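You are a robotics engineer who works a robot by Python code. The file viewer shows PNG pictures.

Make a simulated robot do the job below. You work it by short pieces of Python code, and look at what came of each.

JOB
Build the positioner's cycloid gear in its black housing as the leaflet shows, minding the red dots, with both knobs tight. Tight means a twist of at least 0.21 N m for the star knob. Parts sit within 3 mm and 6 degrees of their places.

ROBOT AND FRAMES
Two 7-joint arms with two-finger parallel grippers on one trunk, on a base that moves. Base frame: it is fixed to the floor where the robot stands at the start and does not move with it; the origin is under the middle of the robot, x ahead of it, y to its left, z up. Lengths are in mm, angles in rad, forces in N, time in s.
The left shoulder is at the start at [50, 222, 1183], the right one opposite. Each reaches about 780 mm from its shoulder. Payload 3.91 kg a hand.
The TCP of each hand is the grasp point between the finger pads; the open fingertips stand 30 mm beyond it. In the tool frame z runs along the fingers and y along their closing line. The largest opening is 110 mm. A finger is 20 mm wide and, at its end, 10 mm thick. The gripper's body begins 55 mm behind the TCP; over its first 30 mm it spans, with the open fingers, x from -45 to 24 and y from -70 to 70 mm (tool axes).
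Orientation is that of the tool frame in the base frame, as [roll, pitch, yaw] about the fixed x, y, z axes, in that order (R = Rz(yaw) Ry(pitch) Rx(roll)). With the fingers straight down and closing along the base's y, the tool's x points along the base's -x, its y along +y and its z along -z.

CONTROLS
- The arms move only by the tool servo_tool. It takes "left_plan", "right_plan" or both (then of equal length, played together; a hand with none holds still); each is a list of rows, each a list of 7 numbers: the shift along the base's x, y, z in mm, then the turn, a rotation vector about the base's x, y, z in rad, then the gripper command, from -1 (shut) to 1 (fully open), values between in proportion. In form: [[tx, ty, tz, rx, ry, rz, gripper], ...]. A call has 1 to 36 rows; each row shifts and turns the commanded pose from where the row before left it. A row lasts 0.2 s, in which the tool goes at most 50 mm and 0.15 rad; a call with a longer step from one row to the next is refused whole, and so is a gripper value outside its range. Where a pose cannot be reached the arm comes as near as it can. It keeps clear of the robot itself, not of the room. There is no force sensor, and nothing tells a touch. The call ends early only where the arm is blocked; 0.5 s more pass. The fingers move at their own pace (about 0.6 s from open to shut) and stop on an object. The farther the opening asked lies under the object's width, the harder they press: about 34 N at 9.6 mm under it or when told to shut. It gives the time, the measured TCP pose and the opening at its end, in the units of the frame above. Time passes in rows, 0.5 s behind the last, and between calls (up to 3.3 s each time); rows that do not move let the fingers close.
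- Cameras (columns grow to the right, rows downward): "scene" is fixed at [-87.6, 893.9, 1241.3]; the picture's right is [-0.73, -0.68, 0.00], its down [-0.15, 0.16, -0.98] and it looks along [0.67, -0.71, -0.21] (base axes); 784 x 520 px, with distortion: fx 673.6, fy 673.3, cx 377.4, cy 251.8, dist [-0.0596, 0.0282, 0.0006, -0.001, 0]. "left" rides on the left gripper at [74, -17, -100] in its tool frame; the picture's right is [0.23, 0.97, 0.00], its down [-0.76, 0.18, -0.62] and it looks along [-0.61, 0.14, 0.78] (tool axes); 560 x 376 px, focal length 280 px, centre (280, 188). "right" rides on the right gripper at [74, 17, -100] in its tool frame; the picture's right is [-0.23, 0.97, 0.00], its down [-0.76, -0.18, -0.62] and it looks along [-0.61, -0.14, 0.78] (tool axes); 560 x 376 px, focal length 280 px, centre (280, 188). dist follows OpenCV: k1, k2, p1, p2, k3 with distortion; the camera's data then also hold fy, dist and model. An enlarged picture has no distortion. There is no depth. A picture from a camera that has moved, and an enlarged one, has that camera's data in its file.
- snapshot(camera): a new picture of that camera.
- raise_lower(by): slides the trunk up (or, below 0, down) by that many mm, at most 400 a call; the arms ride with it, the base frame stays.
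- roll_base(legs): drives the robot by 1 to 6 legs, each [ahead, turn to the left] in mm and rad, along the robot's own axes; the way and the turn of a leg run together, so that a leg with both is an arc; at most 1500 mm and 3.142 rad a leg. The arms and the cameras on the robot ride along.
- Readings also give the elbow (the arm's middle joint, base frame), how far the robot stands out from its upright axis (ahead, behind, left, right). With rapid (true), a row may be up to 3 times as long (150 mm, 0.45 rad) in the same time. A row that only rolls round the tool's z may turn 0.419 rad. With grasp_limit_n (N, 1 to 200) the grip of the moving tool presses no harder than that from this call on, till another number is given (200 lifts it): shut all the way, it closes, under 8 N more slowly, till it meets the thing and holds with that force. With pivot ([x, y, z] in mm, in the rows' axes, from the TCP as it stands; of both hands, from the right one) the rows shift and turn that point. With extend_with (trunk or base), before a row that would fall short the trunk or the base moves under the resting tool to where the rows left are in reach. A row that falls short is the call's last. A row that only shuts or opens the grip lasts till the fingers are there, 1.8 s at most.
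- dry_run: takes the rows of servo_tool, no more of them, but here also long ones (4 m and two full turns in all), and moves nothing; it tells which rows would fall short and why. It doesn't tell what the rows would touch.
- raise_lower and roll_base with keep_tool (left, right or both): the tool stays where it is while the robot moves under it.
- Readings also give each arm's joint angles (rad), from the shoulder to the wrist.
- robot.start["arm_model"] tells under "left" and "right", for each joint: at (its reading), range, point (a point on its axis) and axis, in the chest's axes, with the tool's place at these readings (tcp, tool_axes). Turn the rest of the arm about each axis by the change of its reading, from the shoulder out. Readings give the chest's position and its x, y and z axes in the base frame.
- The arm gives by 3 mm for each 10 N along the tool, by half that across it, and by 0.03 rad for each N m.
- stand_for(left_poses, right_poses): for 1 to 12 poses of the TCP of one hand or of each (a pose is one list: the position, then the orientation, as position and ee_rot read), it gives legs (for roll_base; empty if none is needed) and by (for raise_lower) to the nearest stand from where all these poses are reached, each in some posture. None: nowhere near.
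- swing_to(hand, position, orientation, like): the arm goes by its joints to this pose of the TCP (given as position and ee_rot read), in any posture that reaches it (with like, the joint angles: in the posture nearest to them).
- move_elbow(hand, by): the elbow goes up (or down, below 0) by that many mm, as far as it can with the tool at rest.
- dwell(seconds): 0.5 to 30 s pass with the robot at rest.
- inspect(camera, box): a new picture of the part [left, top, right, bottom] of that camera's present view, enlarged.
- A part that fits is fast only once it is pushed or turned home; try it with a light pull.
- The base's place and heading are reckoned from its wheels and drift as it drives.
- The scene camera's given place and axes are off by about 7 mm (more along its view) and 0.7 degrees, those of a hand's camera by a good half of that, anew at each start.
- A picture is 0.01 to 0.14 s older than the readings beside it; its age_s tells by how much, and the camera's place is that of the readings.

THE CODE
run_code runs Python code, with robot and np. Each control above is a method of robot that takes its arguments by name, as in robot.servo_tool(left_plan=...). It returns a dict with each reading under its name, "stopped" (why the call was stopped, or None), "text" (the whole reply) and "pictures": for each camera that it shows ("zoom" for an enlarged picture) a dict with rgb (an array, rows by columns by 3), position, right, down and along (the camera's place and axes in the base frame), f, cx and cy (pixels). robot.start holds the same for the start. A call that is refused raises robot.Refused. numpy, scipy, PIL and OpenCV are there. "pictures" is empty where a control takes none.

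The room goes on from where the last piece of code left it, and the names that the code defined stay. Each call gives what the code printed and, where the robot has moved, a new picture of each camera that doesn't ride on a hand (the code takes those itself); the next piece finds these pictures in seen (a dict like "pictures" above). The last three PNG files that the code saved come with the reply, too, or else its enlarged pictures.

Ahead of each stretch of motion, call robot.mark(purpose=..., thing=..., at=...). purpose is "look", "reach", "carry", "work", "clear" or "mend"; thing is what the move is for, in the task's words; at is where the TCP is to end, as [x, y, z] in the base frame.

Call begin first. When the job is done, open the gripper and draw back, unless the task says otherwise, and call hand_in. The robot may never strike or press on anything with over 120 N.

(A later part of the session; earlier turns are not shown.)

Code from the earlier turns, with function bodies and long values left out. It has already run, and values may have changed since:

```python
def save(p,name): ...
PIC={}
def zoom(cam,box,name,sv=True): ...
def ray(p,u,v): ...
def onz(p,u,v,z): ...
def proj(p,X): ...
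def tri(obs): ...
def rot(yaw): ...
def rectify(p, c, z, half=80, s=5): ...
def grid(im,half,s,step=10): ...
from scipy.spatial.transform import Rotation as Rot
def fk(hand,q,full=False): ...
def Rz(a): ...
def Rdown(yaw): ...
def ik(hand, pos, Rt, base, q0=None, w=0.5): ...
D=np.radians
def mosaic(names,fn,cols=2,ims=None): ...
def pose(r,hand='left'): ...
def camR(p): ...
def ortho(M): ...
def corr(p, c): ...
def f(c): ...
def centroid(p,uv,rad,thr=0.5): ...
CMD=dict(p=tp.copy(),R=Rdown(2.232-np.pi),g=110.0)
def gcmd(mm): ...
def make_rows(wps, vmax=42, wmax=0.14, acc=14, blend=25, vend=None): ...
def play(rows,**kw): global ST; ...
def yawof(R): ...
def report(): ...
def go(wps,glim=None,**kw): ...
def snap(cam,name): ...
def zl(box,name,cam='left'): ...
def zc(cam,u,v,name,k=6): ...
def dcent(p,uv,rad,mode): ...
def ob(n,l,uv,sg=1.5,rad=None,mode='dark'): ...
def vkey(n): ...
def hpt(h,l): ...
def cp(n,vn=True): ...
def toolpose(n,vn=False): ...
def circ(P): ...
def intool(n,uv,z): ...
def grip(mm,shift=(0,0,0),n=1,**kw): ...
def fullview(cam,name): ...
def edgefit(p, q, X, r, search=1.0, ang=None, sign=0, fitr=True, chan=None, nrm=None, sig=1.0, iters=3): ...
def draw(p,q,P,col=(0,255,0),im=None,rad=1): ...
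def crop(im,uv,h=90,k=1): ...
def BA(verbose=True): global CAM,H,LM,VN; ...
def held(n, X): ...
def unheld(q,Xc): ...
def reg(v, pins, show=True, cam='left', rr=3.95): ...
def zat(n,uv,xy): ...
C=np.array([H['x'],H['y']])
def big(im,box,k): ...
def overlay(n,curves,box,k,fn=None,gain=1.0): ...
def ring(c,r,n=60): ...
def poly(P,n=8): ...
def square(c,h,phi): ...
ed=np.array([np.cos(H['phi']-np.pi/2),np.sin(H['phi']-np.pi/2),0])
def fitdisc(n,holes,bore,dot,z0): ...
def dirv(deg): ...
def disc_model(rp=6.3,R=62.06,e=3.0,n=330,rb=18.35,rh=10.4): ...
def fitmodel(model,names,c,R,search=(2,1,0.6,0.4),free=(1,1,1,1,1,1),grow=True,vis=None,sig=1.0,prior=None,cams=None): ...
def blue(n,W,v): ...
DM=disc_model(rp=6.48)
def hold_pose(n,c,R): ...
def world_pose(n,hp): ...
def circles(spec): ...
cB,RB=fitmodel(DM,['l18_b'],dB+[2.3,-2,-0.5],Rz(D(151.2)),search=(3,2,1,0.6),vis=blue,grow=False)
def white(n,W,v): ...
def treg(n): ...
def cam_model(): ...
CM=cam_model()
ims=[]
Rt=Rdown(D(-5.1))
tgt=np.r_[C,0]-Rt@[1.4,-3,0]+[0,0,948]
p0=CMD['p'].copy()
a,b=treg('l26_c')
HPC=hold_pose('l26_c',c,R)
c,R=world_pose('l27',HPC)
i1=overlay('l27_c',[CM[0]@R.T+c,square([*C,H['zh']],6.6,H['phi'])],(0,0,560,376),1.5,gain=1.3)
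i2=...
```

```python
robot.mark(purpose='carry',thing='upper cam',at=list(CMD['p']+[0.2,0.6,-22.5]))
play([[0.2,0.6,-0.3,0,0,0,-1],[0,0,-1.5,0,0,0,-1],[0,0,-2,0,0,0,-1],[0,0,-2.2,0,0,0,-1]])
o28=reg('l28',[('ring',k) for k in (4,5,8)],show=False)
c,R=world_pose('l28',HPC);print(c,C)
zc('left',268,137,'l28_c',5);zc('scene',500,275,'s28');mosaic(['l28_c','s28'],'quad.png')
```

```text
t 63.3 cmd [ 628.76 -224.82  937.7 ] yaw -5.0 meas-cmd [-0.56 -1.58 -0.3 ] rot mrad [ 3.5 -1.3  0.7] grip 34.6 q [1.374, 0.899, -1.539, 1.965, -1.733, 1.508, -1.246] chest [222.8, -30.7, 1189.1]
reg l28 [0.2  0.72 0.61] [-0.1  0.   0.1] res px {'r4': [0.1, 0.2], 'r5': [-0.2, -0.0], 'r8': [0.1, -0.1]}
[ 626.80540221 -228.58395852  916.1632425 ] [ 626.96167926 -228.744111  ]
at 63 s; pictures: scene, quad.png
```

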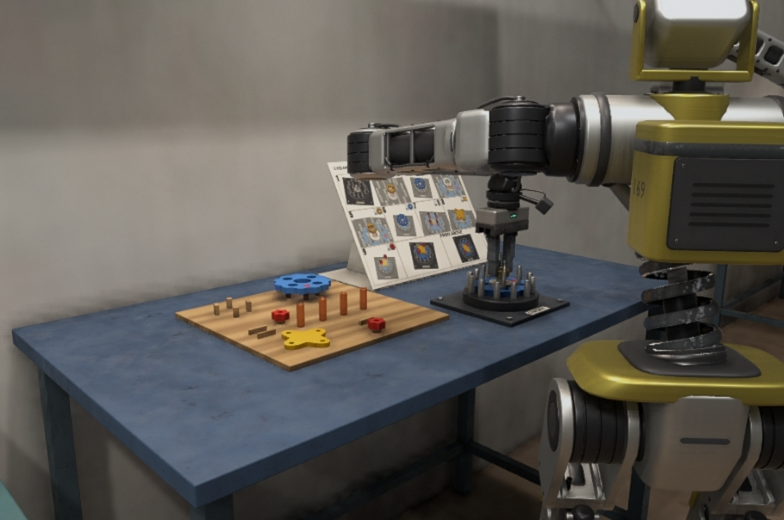

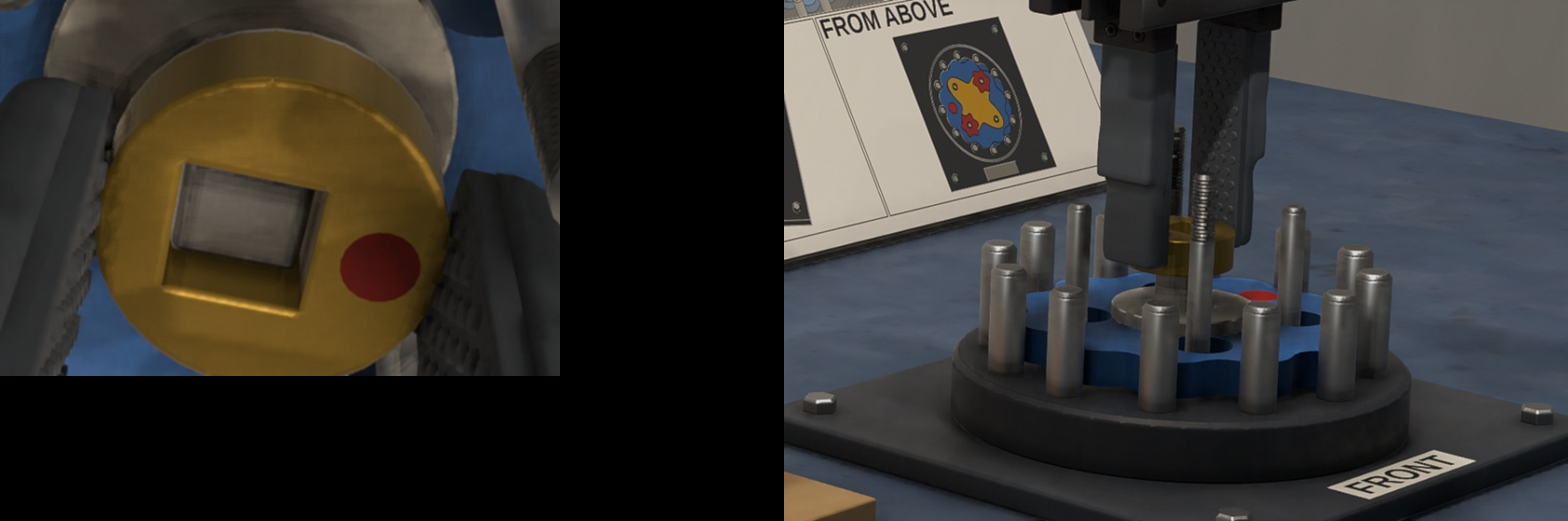

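```python
go([(CMD['p']+[0,0,-16.2],-5.0)],vmax=7,acc=5,vend=3)
robot.mark(purpose='clear',thing='upper cam',at=list(CMD['p']+[0,0,80]))
grip(48)
o29=reg('l29',[('ring',k) for k in (4,5,8)],show=False)
zc('left',268,137,'l29_c',4);zc('scene',500,280,'s29');mosaic(['l29_c','s29'],'quad.png')
```

```text
t 64.4 cmd [ 628.76 -224.82  921.5 ] yaw -5.0 meas-cmd [ 0.74 -0.68  0.4 ] rot mrad [ 1.5 -1.1  0.7] grip 34.6 q [1.344, 0.895, -1.553, 1.953, -1.763, 1.478, -1.251] chest [222.6, -30.4, 1189.2]
t 65.0 cmd [ 628.76 -224.82  921.5 ] yaw -5.0 meas-cmd [-0.46 -0.38 -0.5 ] rot mrad [ 1.5 -1.1  0.7] grip 48.0 q [1.342, 0.897, -1.555, 1.953, -1.766, 1.475, -1.251] chest [222.8, -30.6, 1189.1]
reg l29 [ 0.59  0.9  -0.51] [-0.1 -0.2  0.8] res px {'r4': [0.1, 0.2], 'r5': [-0.0, 0.6], 'r8': [-0.0, -0.8]}
at 65 s; pictures: scene, quad.png
```

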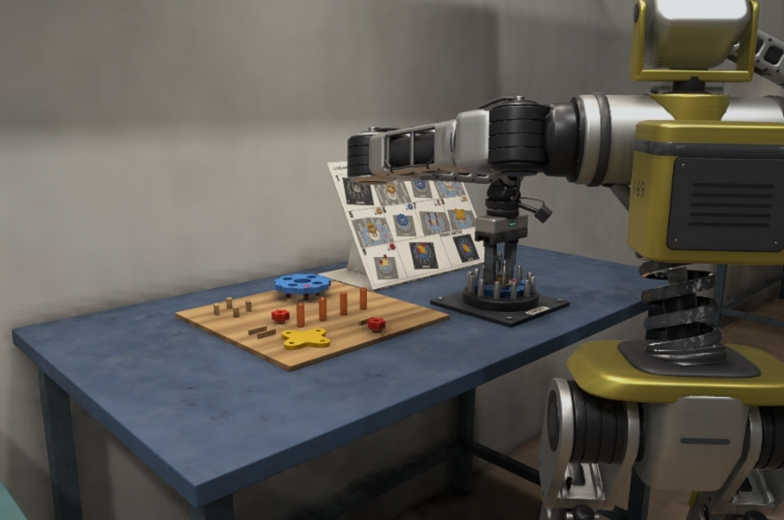

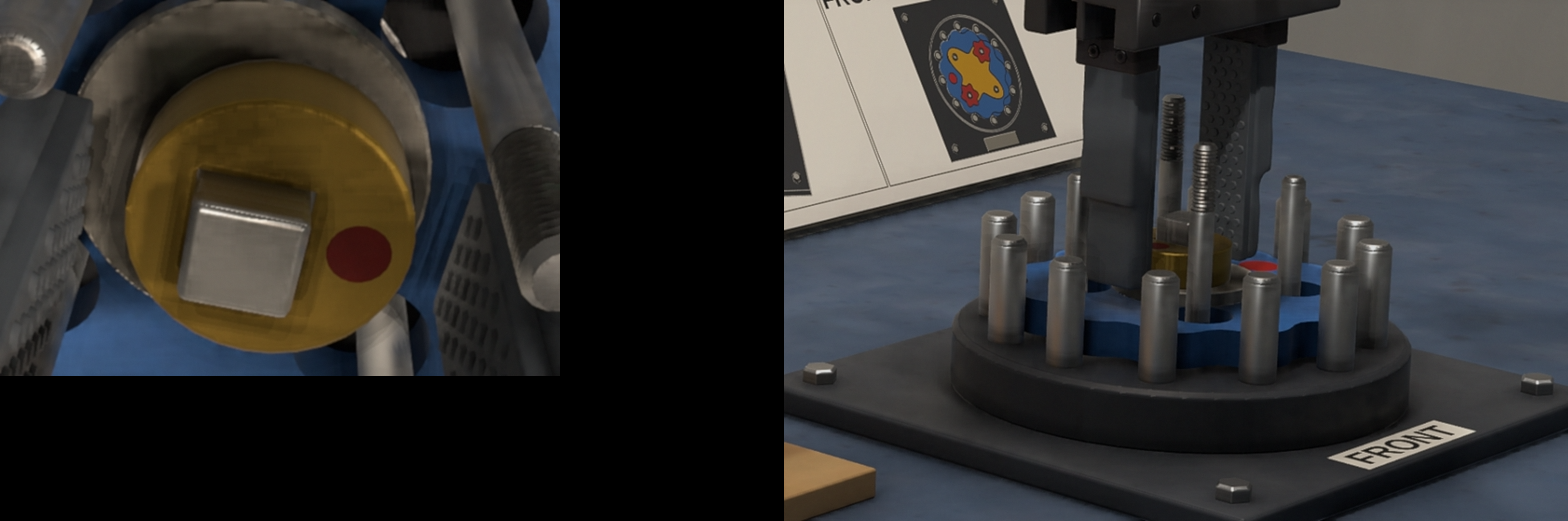

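```python
p0=CMD['p'].copy();gB=np.array([940.6,19.4,0])+35.9*dirv(151.2)
robot.mark(purpose='reach',thing='upper disc',at=list(gB+[0,0,925]))
go([(p0+[0,0,88],-5,48),(gB+[-25,-25,985],58,51),(gB+[0,0,955],61.2,51),(gB+[0,0,925],61.2,51)],blend=32,vend=7)
fullview('left','l30');VN['l30']=np.zeros(6);zl([85,5,335,215],'l30_d')
c,R=fitmodel(DM,['l30_d'],cB,Rz(D(151.2)),search=(3,2,1,0.6),vis=blue,grow=False)
a,b=toolpose('l30_d');print('tool',a,yawof(b),'disc in tool',b.T@(c-a))
zc('scene',500,280,'s30');mosaic(['l30_d','s30'],'quad.png')
```

```text
t 68.9 cmd [909.14  36.69 925.  ] yaw 61.2 meas-cmd [0.46 0.91 0.8 ] rot mrad [ 1.8 -5.1 -0.6] grip 50.7 q [1.216, 1.491, -1.431, 1.332, -1.552, 1.358, -1.323] chest [222.8, -30.6, 1189.1]
fit c [940.56  18.8  882.31] yaw 151.17 normal mrad [-3.3  0.2] grow [0. 0. 0.] med px 0.21 n [505]
tool [909.06758244  37.07503675 925.4878725 ] 61.280623796261125 disc in tool [  1.13859231 -36.33048138  43.238705  ]
at 69 s; pictures: scene, quad.png
```

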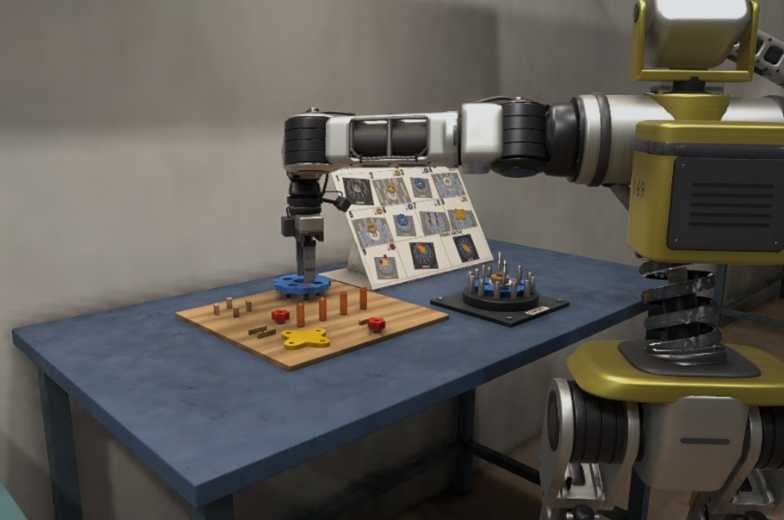

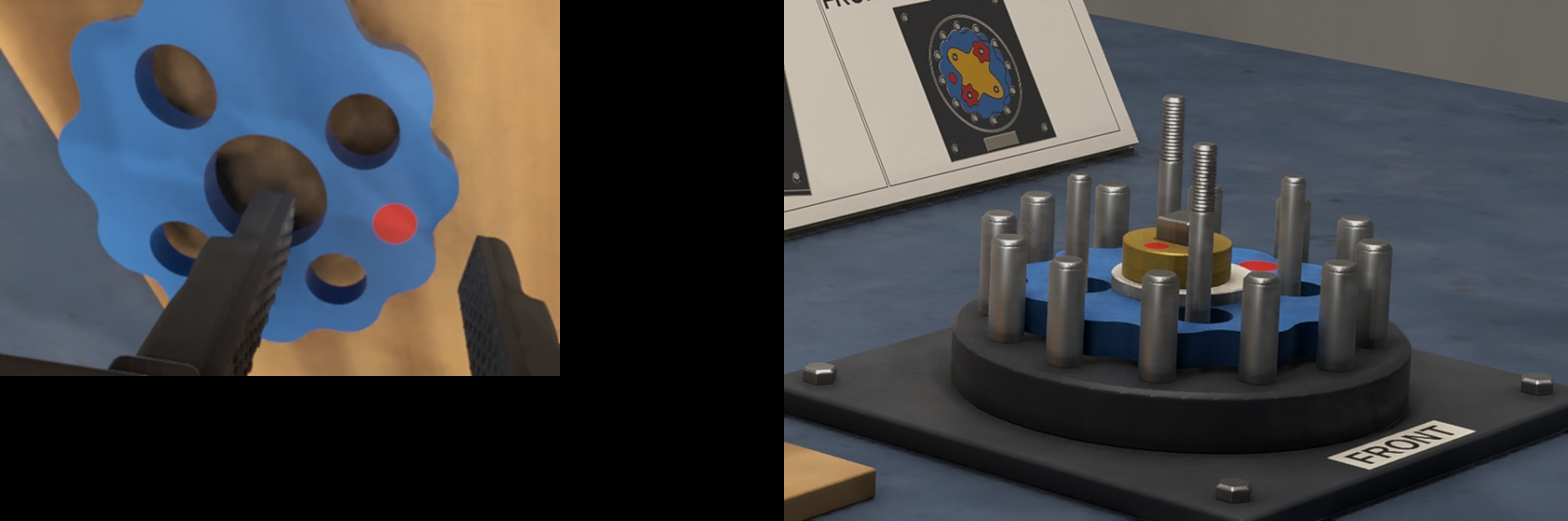

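```python
want=c+35.9*dirv(151.17)+[0,0,23.8];tgt=CMD['p']+want-a;print(want-a)
robot.mark(purpose='reach',thing='upper disc',at=list(tgt))
go([(tgt,61.1,50)],vmax=10,acc=7,vend=4)
fullview('left','l31');VN['l31']=np.zeros(6);zl([65,5,335,225],'l31_d')
c,R=fitmodel(DM,['l31_d'],c,R,search=(3,2,1,0.6),vis=blue,grow=False)
a,b=toolpose('l31_d');t=b.T@(c-a);print('disc in tool',t)
if abs(t[0])<2.5 and abs(t[1]+35.9)<2.5 and abs(t[2]-24)<1.0:
    grip(0,grasp_limit_n=30)
    fullview('left','l32');VN['l32']=np.zeros(6);zl([65,5,335,225],'l32_d')
    c,R=fitmodel(DM,['l32_d'],c,R,search=(3,2,1,0.6),vis=blue,grow=False)
    a,b=toolpose('l32_d');t=b.T@(c-a);print('held: disc in tool',t,np.degrees(np.arctan2(R[1,0],R[0,0]))-yawof(b));save(PIC['l32_d'],'a.png')
```

```text
[  0.04442867  -0.96748483 -19.38270718]
t 70.1 cmd [909.19  35.73 905.62] yaw 61.1 meas-cmd [-0.59  0.07 -0.42] rot mrad [ 1.8 -5.1  1.2] grip 50.7 q [1.18, 1.47, -1.449, 1.311, -1.545, 1.302, -1.326] chest [222.8, -30.6, 1189.2]
fit c [939.3   19.26 882.37] yaw 151.12 normal mrad [-2.1 -0.5] grow [0. 0. 0.] med px 0.21 n [505]
disc in tool [ -0.27940242 -35.6218242   23.70314556]
t 71.1 cmd [909.19  35.73 905.62] yaw 61.1 meas-cmd [-0.79  0.07 -0.52] rot mrad [ 6.5 -0.6  5.2] grip 40.2 q [1.18, 1.468, -1.449, 1.309, -1.545, 1.304, -1.323] chest [222.6, -30.5, 1189.1]
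fit c [939.43  19.14 882.41] yaw 151.09 normal mrad [-1.7 -0. ] grow [0. 0. 0.] med px 0.19 n [517]
held: disc in tool [ -0.26021335 -35.97173361  23.56151935] 89.73787766197566
at 71 s; pictures: scene, a.png
```

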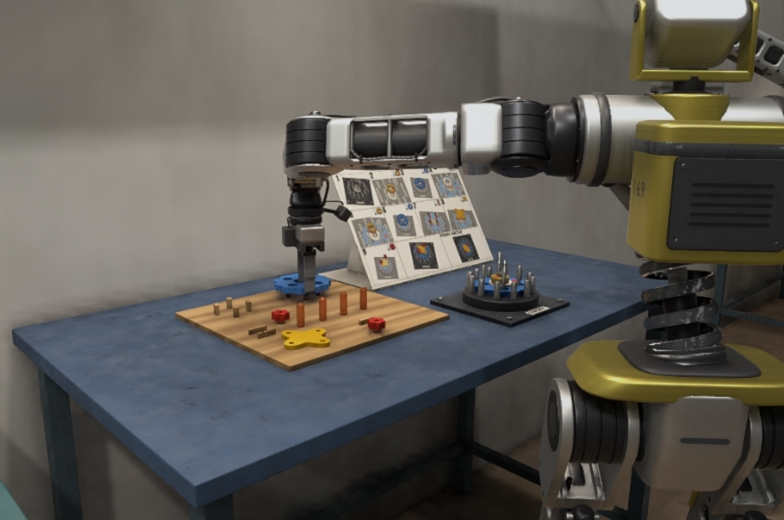

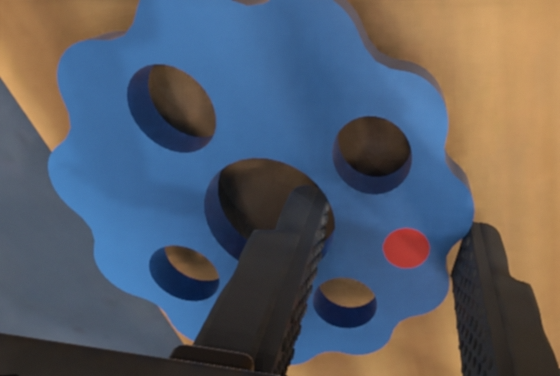

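```python
HP=hold_pose('l32_d',c,R)
cU=np.r_[C,0]-3*ed
Rt=Rdown(D(85.23-89.74));tgt=cU-Rt@[-0.26,-35.97,0]+[0,0,984]
robot.mark(purpose='carry',thing='upper disc',at=list(tgt))
p0=CMD['p'].copy()
go([(p0+[0,0,50],61.1),(p0+[-45,-15,92],54),(tgt+[15,12,24],-1),(tgt,Rt)],blend=35,vmax=38,acc=8,vend=7)
o33=reg('l33',[('ring',k) for k in (4,5,6,7)])
zl([65,5,335,225],'l33_d');zc('scene',500,268,'s33')
c,R=fitmodel(DM,['l33_d'],*world_pose('l33_d',HP),search=(2,1,0.6),vis=blue,grow=False)
print('slip',hold_pose('l33_d',c,R)[0]-HP[0])
c2,R2=fitmodel(DM,['s33'],c,R,search=(3,2,1.5),vis=blue,grow=False);print('target',cU)
mosaic(['l33','s33'],'quad.png')
```

```text
t 74.6 cmd [ 629.78 -189.88  984.  ] yaw -4.51 meas-cmd [-0.38  2.38 -0.8 ] rot mrad [ 3.4 -3.3  4.1] grip 40.1 q [1.332, 1.019, -1.344, 2.112, -1.669, 1.66, -1.227] chest [223.8, -31.2, 1188.1]
reg l33 [ 1.27 -0.62 -1.4 ] [0.1 0.1 0.1] res px {'r4': [0.2, 0.3], 'r5': [-0.1, -0.3]}
fit c [ 625.87 -224.56  960.62] yaw 85.46 normal mrad [17.3 -8.5] grow [0. 0. 0.] med px 0.22 n [465]
slip [-0.02296389 -0.37296942  0.15467724]
fit c [ 624.55 -223.01  961.13] yaw 85.47 normal mrad [18.5 -8.3] grow [0. 0. 0.] med px 0.23 n [240]
target [ 627.21093584 -225.75448374    0.        ]
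at 75 s; pictures: scene, pins.png, quad.png
```

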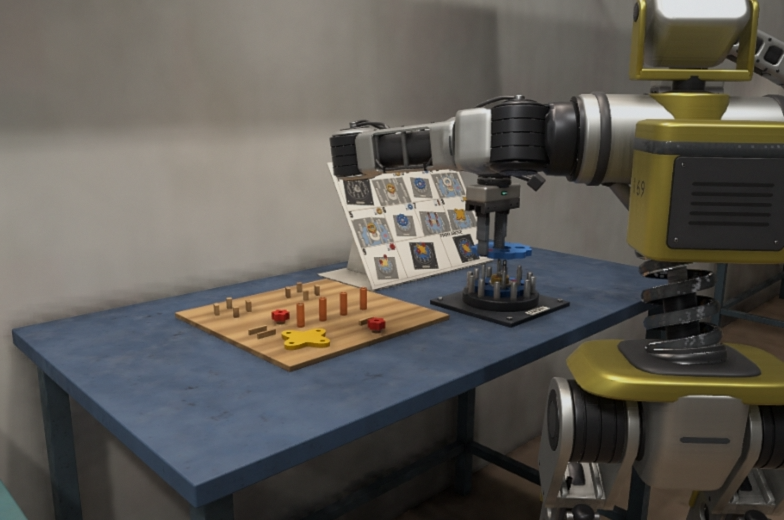

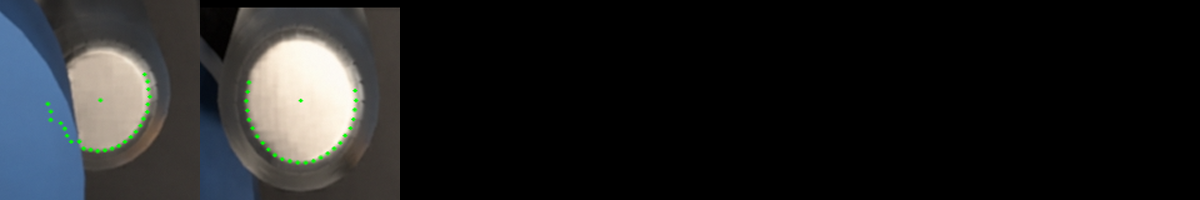

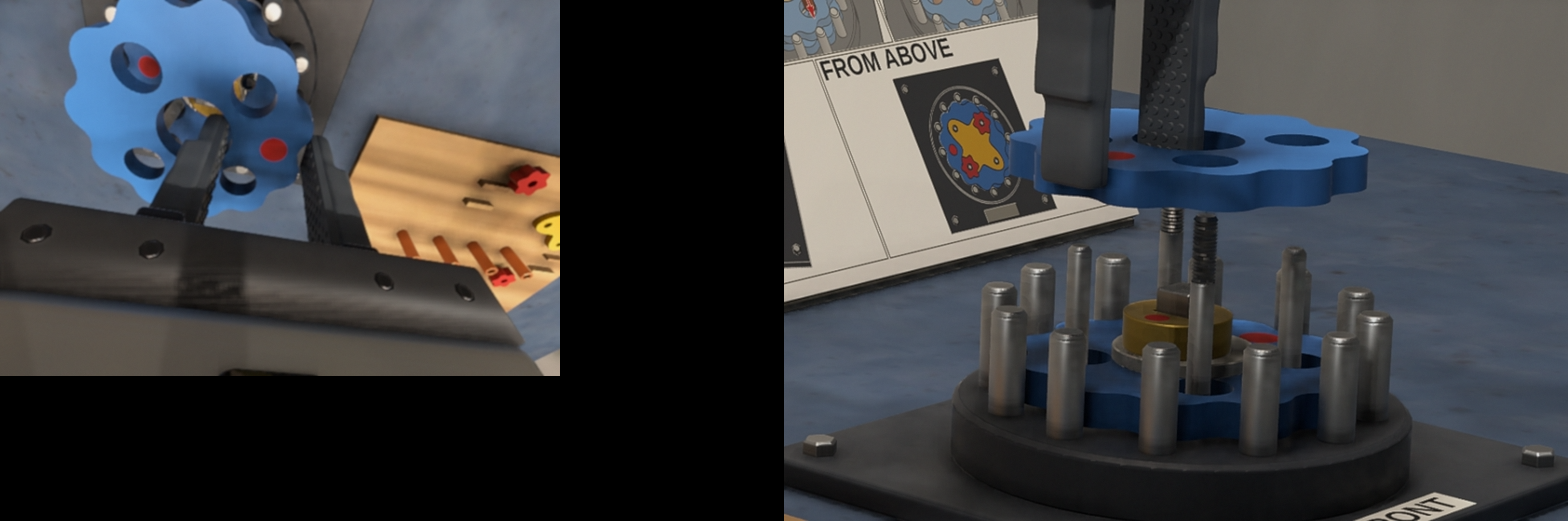

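```python
HP=hold_pose('l33_d',c,R)
def align(n,c,R,ct,yawt,ktilt=1.0):
    # new commanded pose that brings the held part (c,R) to centre ct, level, at yaw yawt
    dy=D((yawt-np.degrees(np.arctan2(R[1,0],R[0,0]))+180)%360-180)
    dR=Rot.from_rotvec(np.cross(R[:,2],[0,0,1])*ktilt+[0,0,dy]).as_matrix()
    a,b=treg(n);dc=c-a
    return CMD['p']+(np.array(ct)-c)-(dR@dc-dc),dR@CMD['R']
pt,Rt=align('l33_d',np.array([625.7,-224.3,960.7]),R,[cU[0],cU[1],920.5],85.23);print(pt-CMD['p'])
robot.mark(purpose='carry',thing='upper disc',at=list(pt+[0,0,-9]))
go([(np.r_[pt[:2],CMD['p'][2]-4],Rt),(pt,Rt)],vmax=12,acc=5,vend=4,blend=3)
o34=reg('l34',[('ring',k) for k in (3,4,5,6,7)])
zl([65,5,335,225],'l34_d');zc('scene',500,275,'s34')
c,R=fitmodel(DM,['l34_d'],*world_pose('l34_d',HP),search=(2,1,0.6),vis=blue,grow=False)
print('slip',hold_pose('l34_d',c,R)[0]-HP[0])
c2,R2=fitmodel(DM,['s34'],c,R,search=(3,2,1.5),vis=blue,grow=False);print('target',cU)
mosaic(['l34','s34'],'quad.png')
```

```text
[  1.23986875  -1.26083635 -40.46063339]
t 76.2 cmd [ 631.02 -191.14  943.54] yaw -4.73 meas-cmd [-0.02 -0.76 -0.34] rot mrad [3.6 1.6 3.1] grip 40.1 q [1.25, 1.012, -1.391, 2.091, -1.78, 1.574, -1.248] chest [223.9, -31.1, 1188.1]
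reg l34 [ 0.35 -0.2  -0.28] [ 0.1  0.2 -0.2] res px {'r3': [1.6, -1.0], 'r4': [-0.5, 2.2], 'r5': [-0.4, -0.5]}
fit c [ 628.96 -227.29  919.83] yaw 85.2 normal mrad [5.7 1.3] grow [0. 0. 0.] med px 0.2 n [385]
slip [-0.03909933  0.00011144  0.01731899]
fit c [ 628.5  -227.44  920.68] yaw 85.13 normal mrad [7.9 1.3] grow [0. 0. 0.] med px 0.2 n [250]
target [ 627.21093584 -225.75448374    0.        ]
at 76 s; pictures: scene, pins.png, quad.png
```

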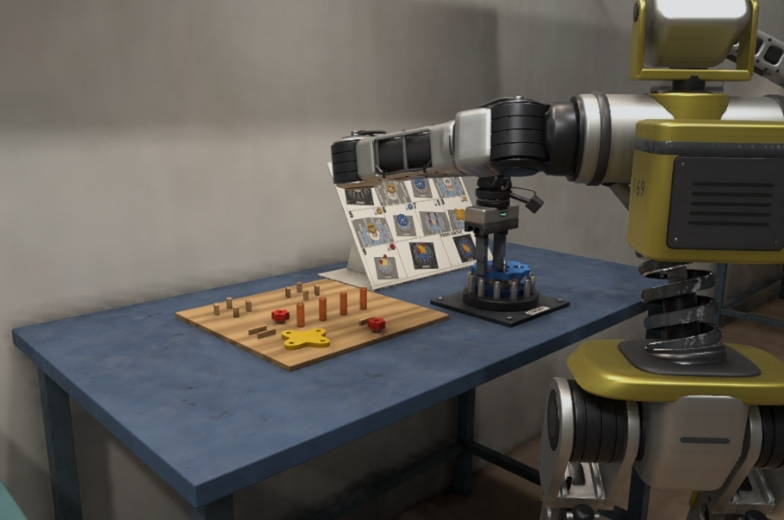

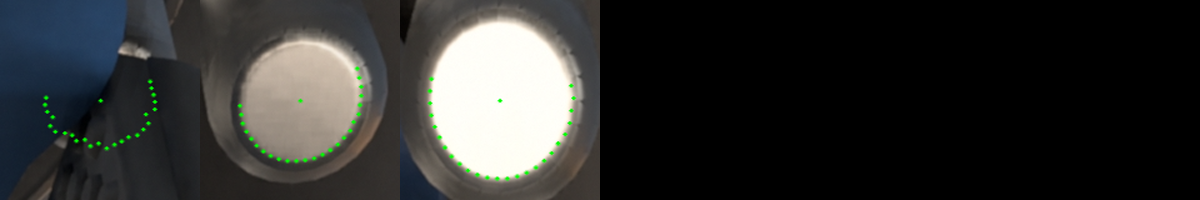

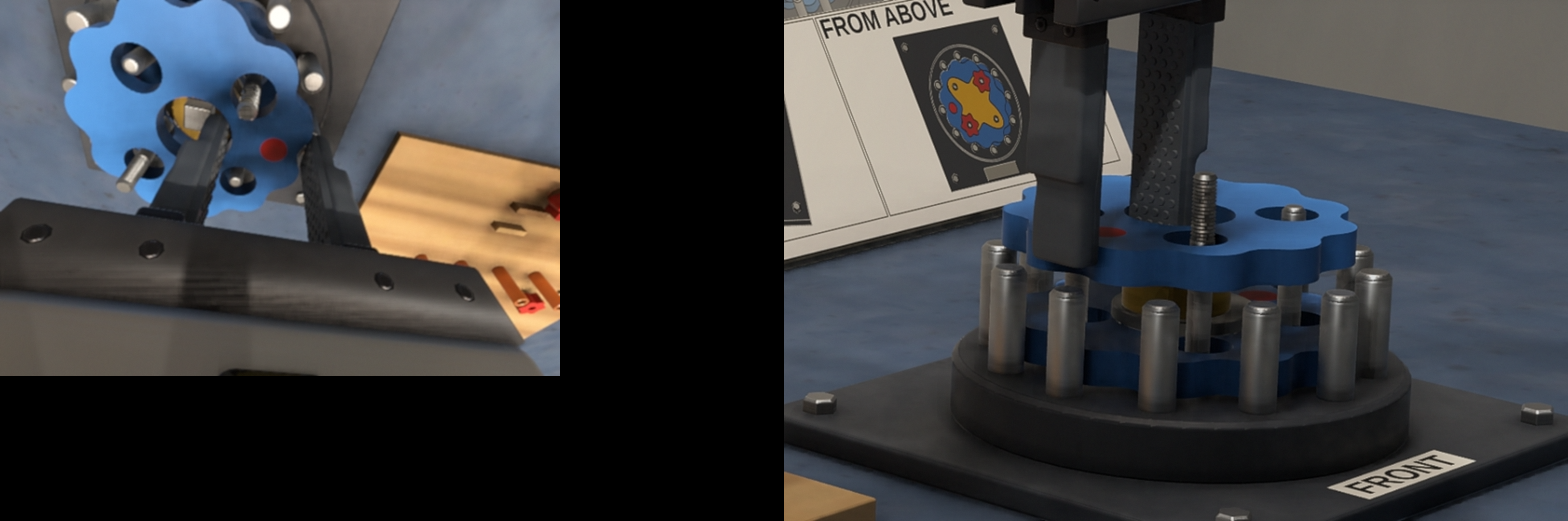

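```python
o34=reg('l34',[('ring',k) for k in (4,5,8)]+[('in',2)])
c,R=world_pose('l34_d',HP);print(c)
cm=np.array([(c[0]+c2[0])/2,(c[1]+c2[1])/2,(c[2]+c2[2])/2])
pt,Rt=align('l34_d',cm,R,[cU[0],cU[1],917.8],85.23,0.6);print(pt-CMD['p'])
go([(pt,Rt)],vmax=3,acc=3,vend=3)
o35=reg('l35',[('ring',k) for k in (4,5,8)]+[('in',2)],show=False)
zl([65,5,335,225],'l35_d');zc('scene',500,275,'s35')
c,R=fitmodel(DM,['l35_d'],*world_pose('l35_d',HP),search=(1,0.6),vis=blue,grow=False)
c2,R2=fitmodel(DM,['s35'],c,R,search=(2,1.5),vis=blue,grow=False);print('target',cU)
```

```text
reg l34 [ 0.32  0.12 -0.89] [ 0.  -0.6  0.9] res px {'r4': [-0.4, 0.8], 'r5': [0.2, 0.2], 'r8': [-0.3, -1.0], 'i2': [0.5, -0.0]}
[ 628.76826561 -227.39386909  920.51657442]
[-1.62158562  1.6498853  -2.75589438]
t 77.1 cmd [ 629.4  -189.49  940.78] yaw -4.56 meas-cmd [-0.4  -0.71 -0.18] rot mrad [ 5.4  0.1 -1.9] grip 40.1 q [1.244, 1.012, -1.396, 2.1, -1.792, 1.573, -1.237] chest [223.9, -31.1, 1188.1]
reg l35 [ 0.04 -1.01  0.25] [ 0.1 -0.2  0.3] res px {'r4': [-0.6, 0.4], 'r5': [0.2, -0.2], 'r8': [-0.2, -0.5], 'i2': [0.4, 0.2]}
fit c [ 626.91 -226.26  918.12] yaw 85.04 normal mrad [ 0.  -0.2] grow [0. 0. 0.] med px 0.22 n [408]
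fit c [ 626.48 -226.13  918.43] yaw 85.07 normal mrad [0.9 0.3] grow [0. 0. 0.] med px 0.22 n [254]
target [ 627.21093584 -225.75448374    0.        ]
at 77 s; pictures: scene, pins.png
```

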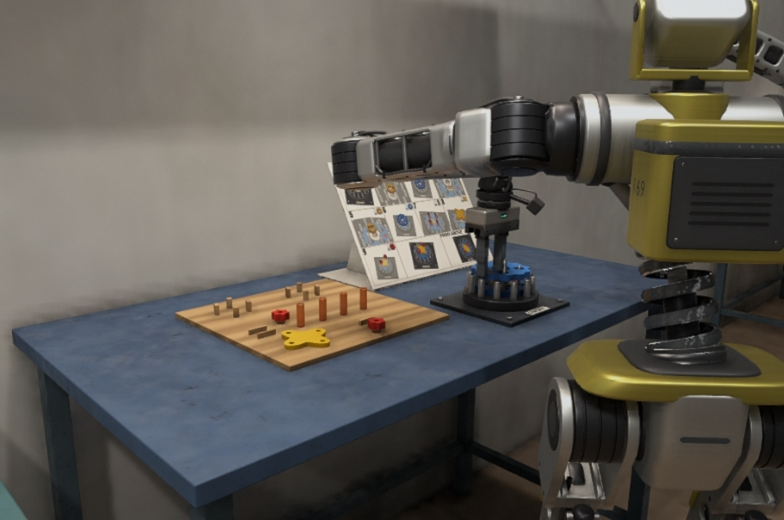

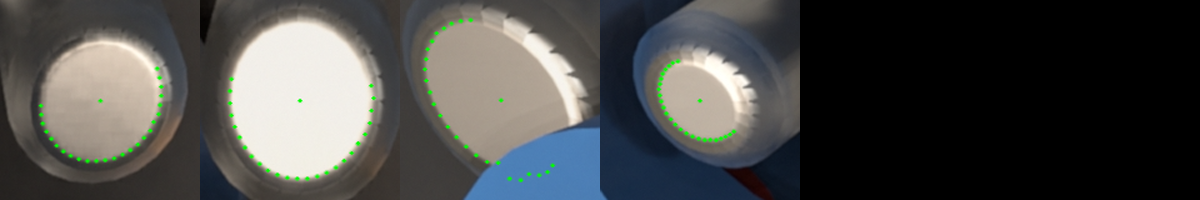

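```python
play([[0.45,0.45,-1,0,0,D(0.1),-1],[0,0,-2,0,0,0,-1],[0,0,-2,0,0,0,-1],[0,0,-1.3,0,0,0,-1]])
o36=reg('l36',[('ring',k) for k in (4,5,8)]+[('in',2)],show=False)
zl([65,5,335,225],'l36_d');zc('scene',500,275,'s36')
c,R=fitmodel(DM,['l36_d'],*world_pose('l36_d',HP),search=(1,0.6),vis=blue,grow=False)
print('slip',hold_pose('l36_d',c,R)[0]-HP[0])
c2,R2=fitmodel(DM,['s36'],c,R,search=(2,1.5),vis=blue,grow=False);print('target',cU)
mosaic(['l36_d','s36'],'quad.png')
```

```text
t 78.0 cmd [ 629.85 -189.04  934.48] yaw -4.46 meas-cmd [ 0.05 -0.86 -0.08] rot mrad [ 4.3 -0.8 -1.7] grip 40.1 q [1.23, 1.016, -1.403, 2.1, -1.808, 1.557, -1.237] chest [223.9, -31.4, 1188.1]
reg l36 [ 0.37  0.43 -0.45] [ 0.1 -0.2  0. ] res px {'r4': [-0.2, 0.3], 'r5': [-0.0, -0.2], 'r8': [-0.5, -0.3], 'i2': [0.8, 0.3]}
fit c [ 627.1  -225.53  912.01] yaw 85.07 normal mrad [-3.9  1.2] grow [0. 0. 0.] med px 0.23 n [389]
slip [-0.00842877  0.005285   -0.02746973]
fit c [ 627.   -225.94  912.14] yaw 85.16 normal mrad [-2.1  1.2] grow [0. 0. 0.] med px 0.2 n [235]
target [ 627.21093584 -225.75448374    0.        ]
at 78 s; pictures: scene, quad.png
```

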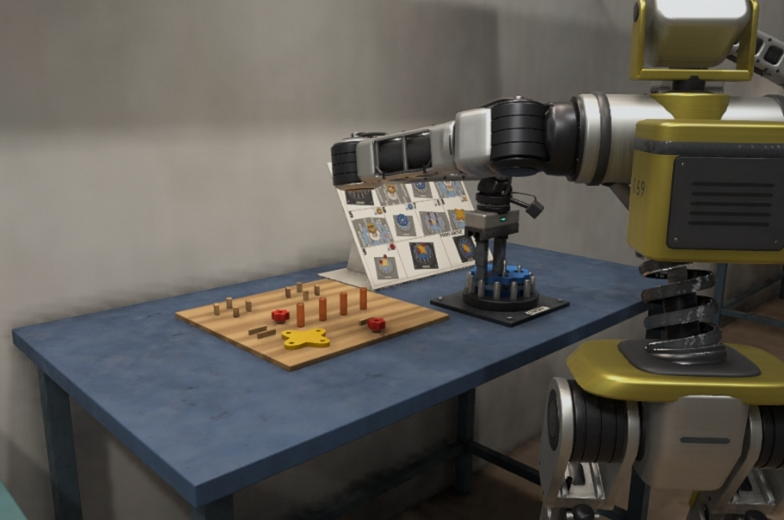

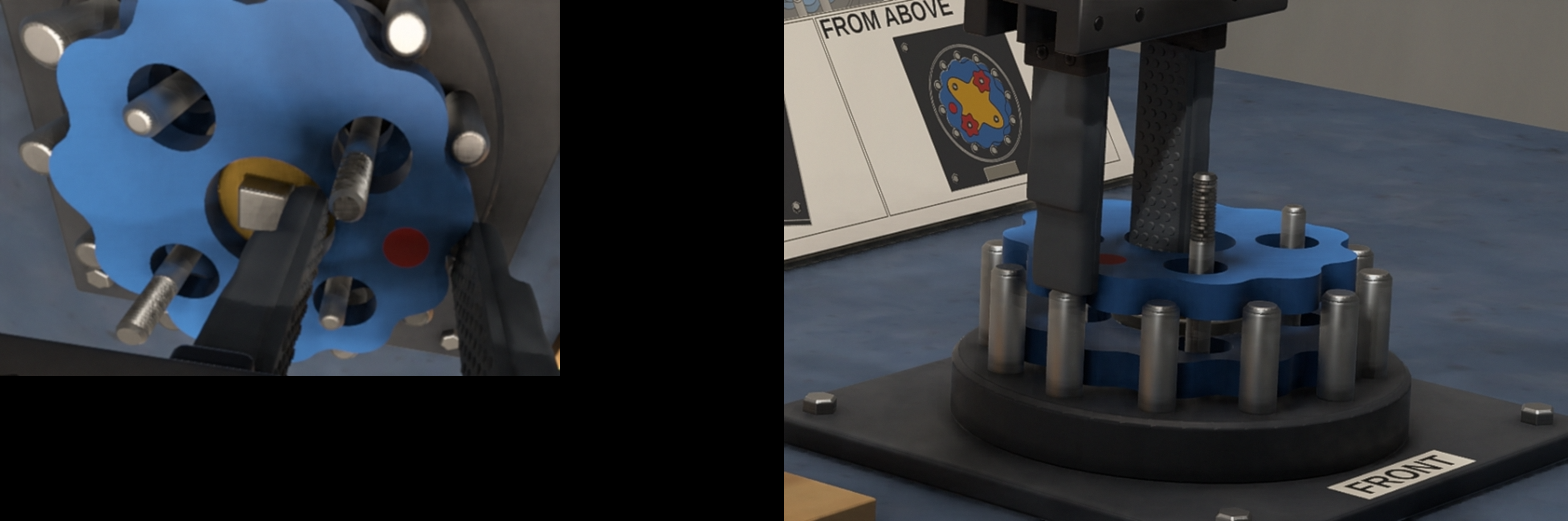

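```python
grip(43.8)
o37=reg('l37',[('ring',k) for k in (4,5,8)]+[('in',2)],show=False)
zl([65,5,335,225],'l37_d');zc('scene',500,280,'s37');mosaic(['l37_d','s37'],'quad.png')
c,R=fitmodel(DM,['l37_d'],np.r_[cU[:2],900.5],Rz(D(85.2)),search=(2,1,0.6),vis=blue,grow=False)
```

```text
t 78.9 cmd [ 629.85 -189.04  934.48] yaw -4.46 meas-cmd [-0.45 -0.56 -0.18] rot mrad [-0.8 -1.4  7.2] grip 44.0 q [1.23, 1.014, -1.403, 2.1, -1.81, 1.557, -1.229] chest [223.5, -30.9, 1188.1]
reg l37 [ 0.01 -0.24 -0.  ] [ 0.1 -0.6  0.6] res px {'r4': [-0.6, 0.4], 'r5': [0.2, 0.3], 'r8': [-0.5, -0.8], 'i2': [0.8, 0.1]}
fit c [ 627.49 -226.03  901.46] yaw 85.47 normal mrad [-1.7  1.1] grow [0. 0. 0.] med px 0.21 n [341]
at 79 s; pictures: scene, quad.png
```

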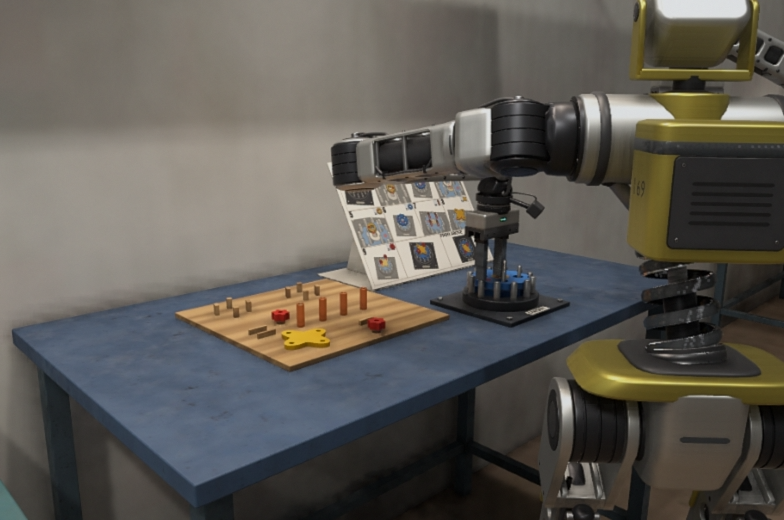

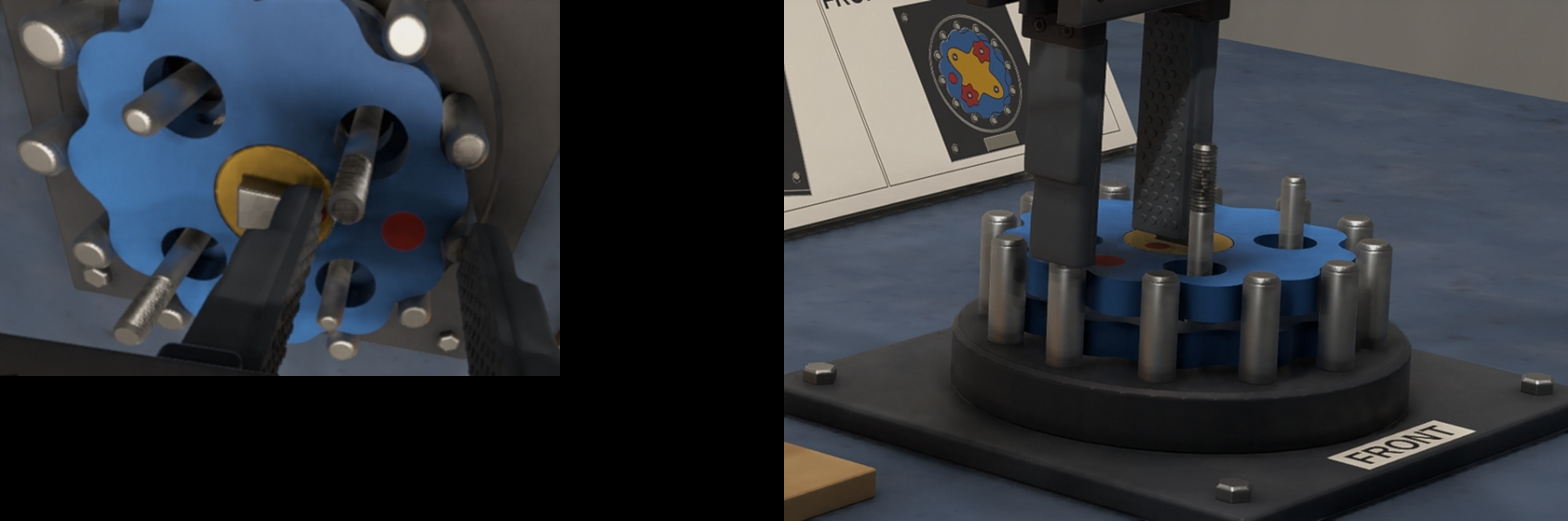

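```python
SL={1:np.array([798.8,149.0,892]),2:np.array([795.8,98.8,892]),3:np.array([792.3,48.6,892]),4:np.array([788.9,-1.3,892])}
SM=circles([((0,0,0),6.53,1,60),((0,0,0),4.8,-1,50)])
VC=[40]
def newview():
    VC[0]+=1;v='l%d'%VC[0];fullview('left',v);VN[v]=np.zeros(6);return v
def find_sleeve(k,c0=None):
    v=newview();c0=SL[k] if c0 is None else c0
    zc('left',*proj(cp(v),c0),v+'_s');n=v+'_s'
    X,r,e,_=edgefit(PIC[n],cp(n),c0,4.7,3.0,sign=1,fitr=False,chan=(1,0.5,0),iters=4)
    c,_=fitmodel(SM,[n],X,np.eye(3),search=(0.7,0.5),free=(1,1,0,0,0,0))
    a,b=toolpose(n);t=b.T@(c-a);print('sleeve in tool',t.round(2))
    return n,c,a,b,t
p0=CMD['p'].copy()
robot.mark(purpose='reach',thing='first sleeve',at=list(SL[4]+[0,0,42]))
go([(p0+[0,0,72],-4.5,44),(SL[4]+[-20,-25,100],36,30),(SL[4]+[0,0,70],40,28),(SL[4]+[0,0,42],40,28)],blend=30,vend=7)
n,c,a,b,t=find_sleeve(4)
i1=overlay(n,[SM[0]+c],(0,0,560,376),1.4);zc('scene',500,280,'s41');mosaic(None,'a.png',2,[i1,PIC['s41']['rgb']])
```

```text
t 81.8 cmd [788.9  -1.3 934. ] yaw 40.0 meas-cmd [ 2.6 -2.6  0.2] rot mrad [ 4.6 -1.4  8.5] grip 28.1 q [1.136, 1.642, -1.358, 1.902, -1.616, 1.356, -1.257] chest [224.3, -30.9, 1184.4]
fit c [788.74  -0.69 892.  ] yaw 0.0 normal mrad [0. 0.] grow [-0.05  0.07] med px 0.22 n [107]
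sleeve in tool [ 0.68  2.97 42.36]
at 82 s; pictures: scene, a.png
```

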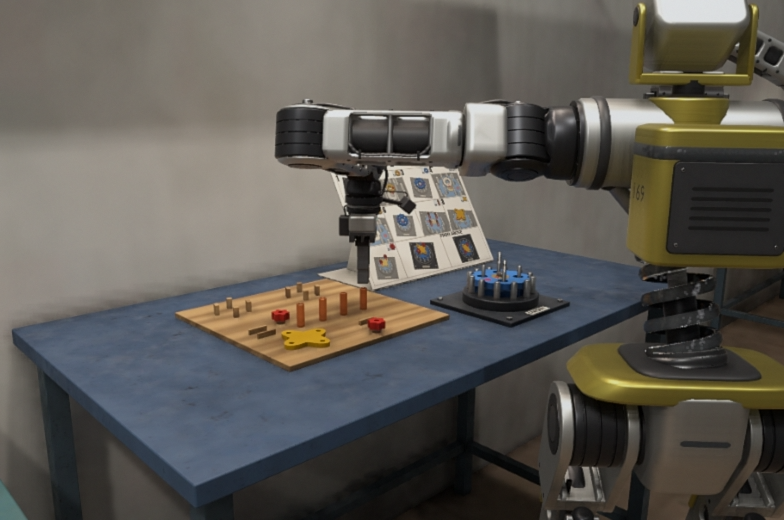

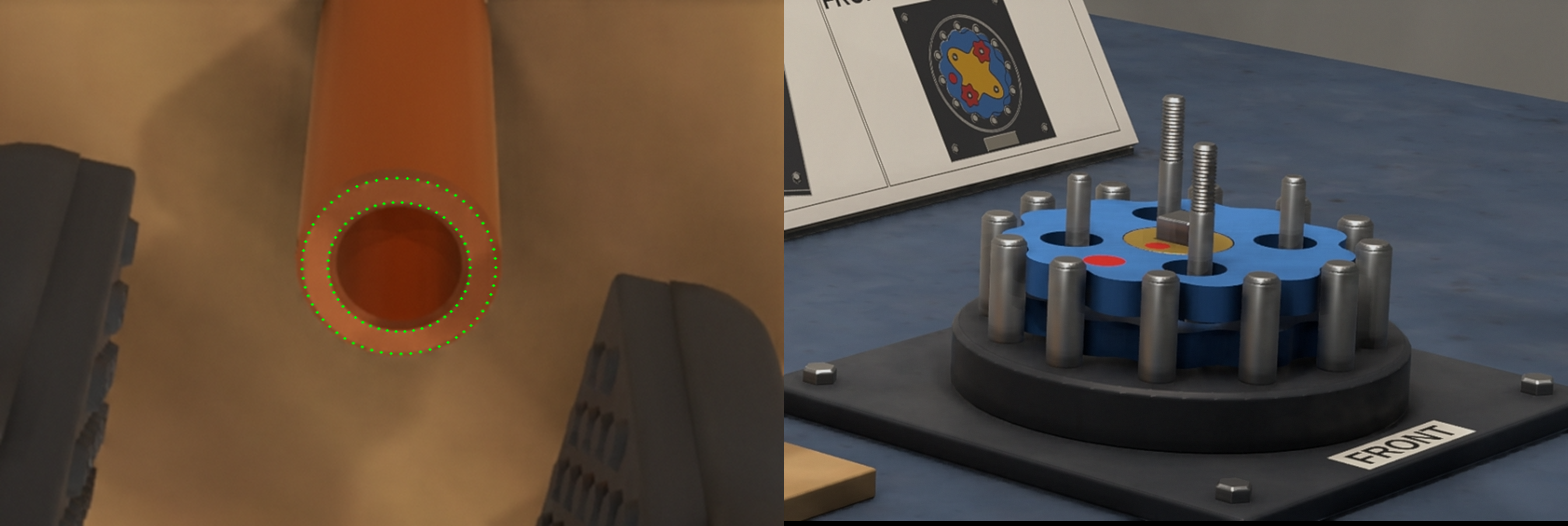

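```python
def take_sleeve(k,c,a,name):
    tgt=CMD['p']+(c+[0,0,21])-a
    robot.mark(purpose='reach',thing=name,at=list(tgt))
    go([(tgt+[0,0,10],CMD['R'],26),(tgt,CMD['R'],24)],vmax=9,acc=7,vend=4,blend=5)
    n,c,a,b,t=find_sleeve(k,c)
    sh=b@np.array([t[0] if abs(t[0])>2.5 else 0,t[1] if abs(t[1])>0.9 else 0,0])
    grip(0,shift=sh,grasp_limit_n=14)
    n,c,a,b,t=find_sleeve(k,c)
    return n,c,a,b,t
n,c,a,b,t=take_sleeve(4,c,a,'first sleeve')
zc('scene',360,295,'s43');mosaic([n,'s43'],'a.png')
```

```text
t 83.0 cmd [786.42   0.66 912.64] yaw 40.0 meas-cmd [-0.22 -1.76 -1.24] rot mrad [ 5.3 -0.7  8.5] grip 24.2 q [1.094, 1.637, -1.395, 1.906, -1.644, 1.283, -1.243] chest [224.3, -30.9, 1184.4]
fit c [789.25  -1.48 892.  ] yaw 0.0 normal mrad [0. 0.] grow [ 0.05 -0.  ] med px 0.26 n [106]
sleeve in tool [-2.27 -2.12 21.7 ]
t 84.0 cmd [787.8   -0.96 912.63] yaw 40.0 meas-cmd [ 0.3   0.26 -0.63] rot mrad [ 5.3 -0.7  8.5] grip 13.3 q [1.094, 1.63, -1.393, 1.899, -1.644, 1.286, -1.244] chest [224.3, -30.9, 1184.4]
fit c [789.16  -1.1  892.  ] yaw 0.0 normal mrad [0. 0.] grow [0.01 0.05] med px 0.35 n [100]
sleeve in tool [-1.45 -0.   20.22]
at 84 s; pictures: scene, a.png
```

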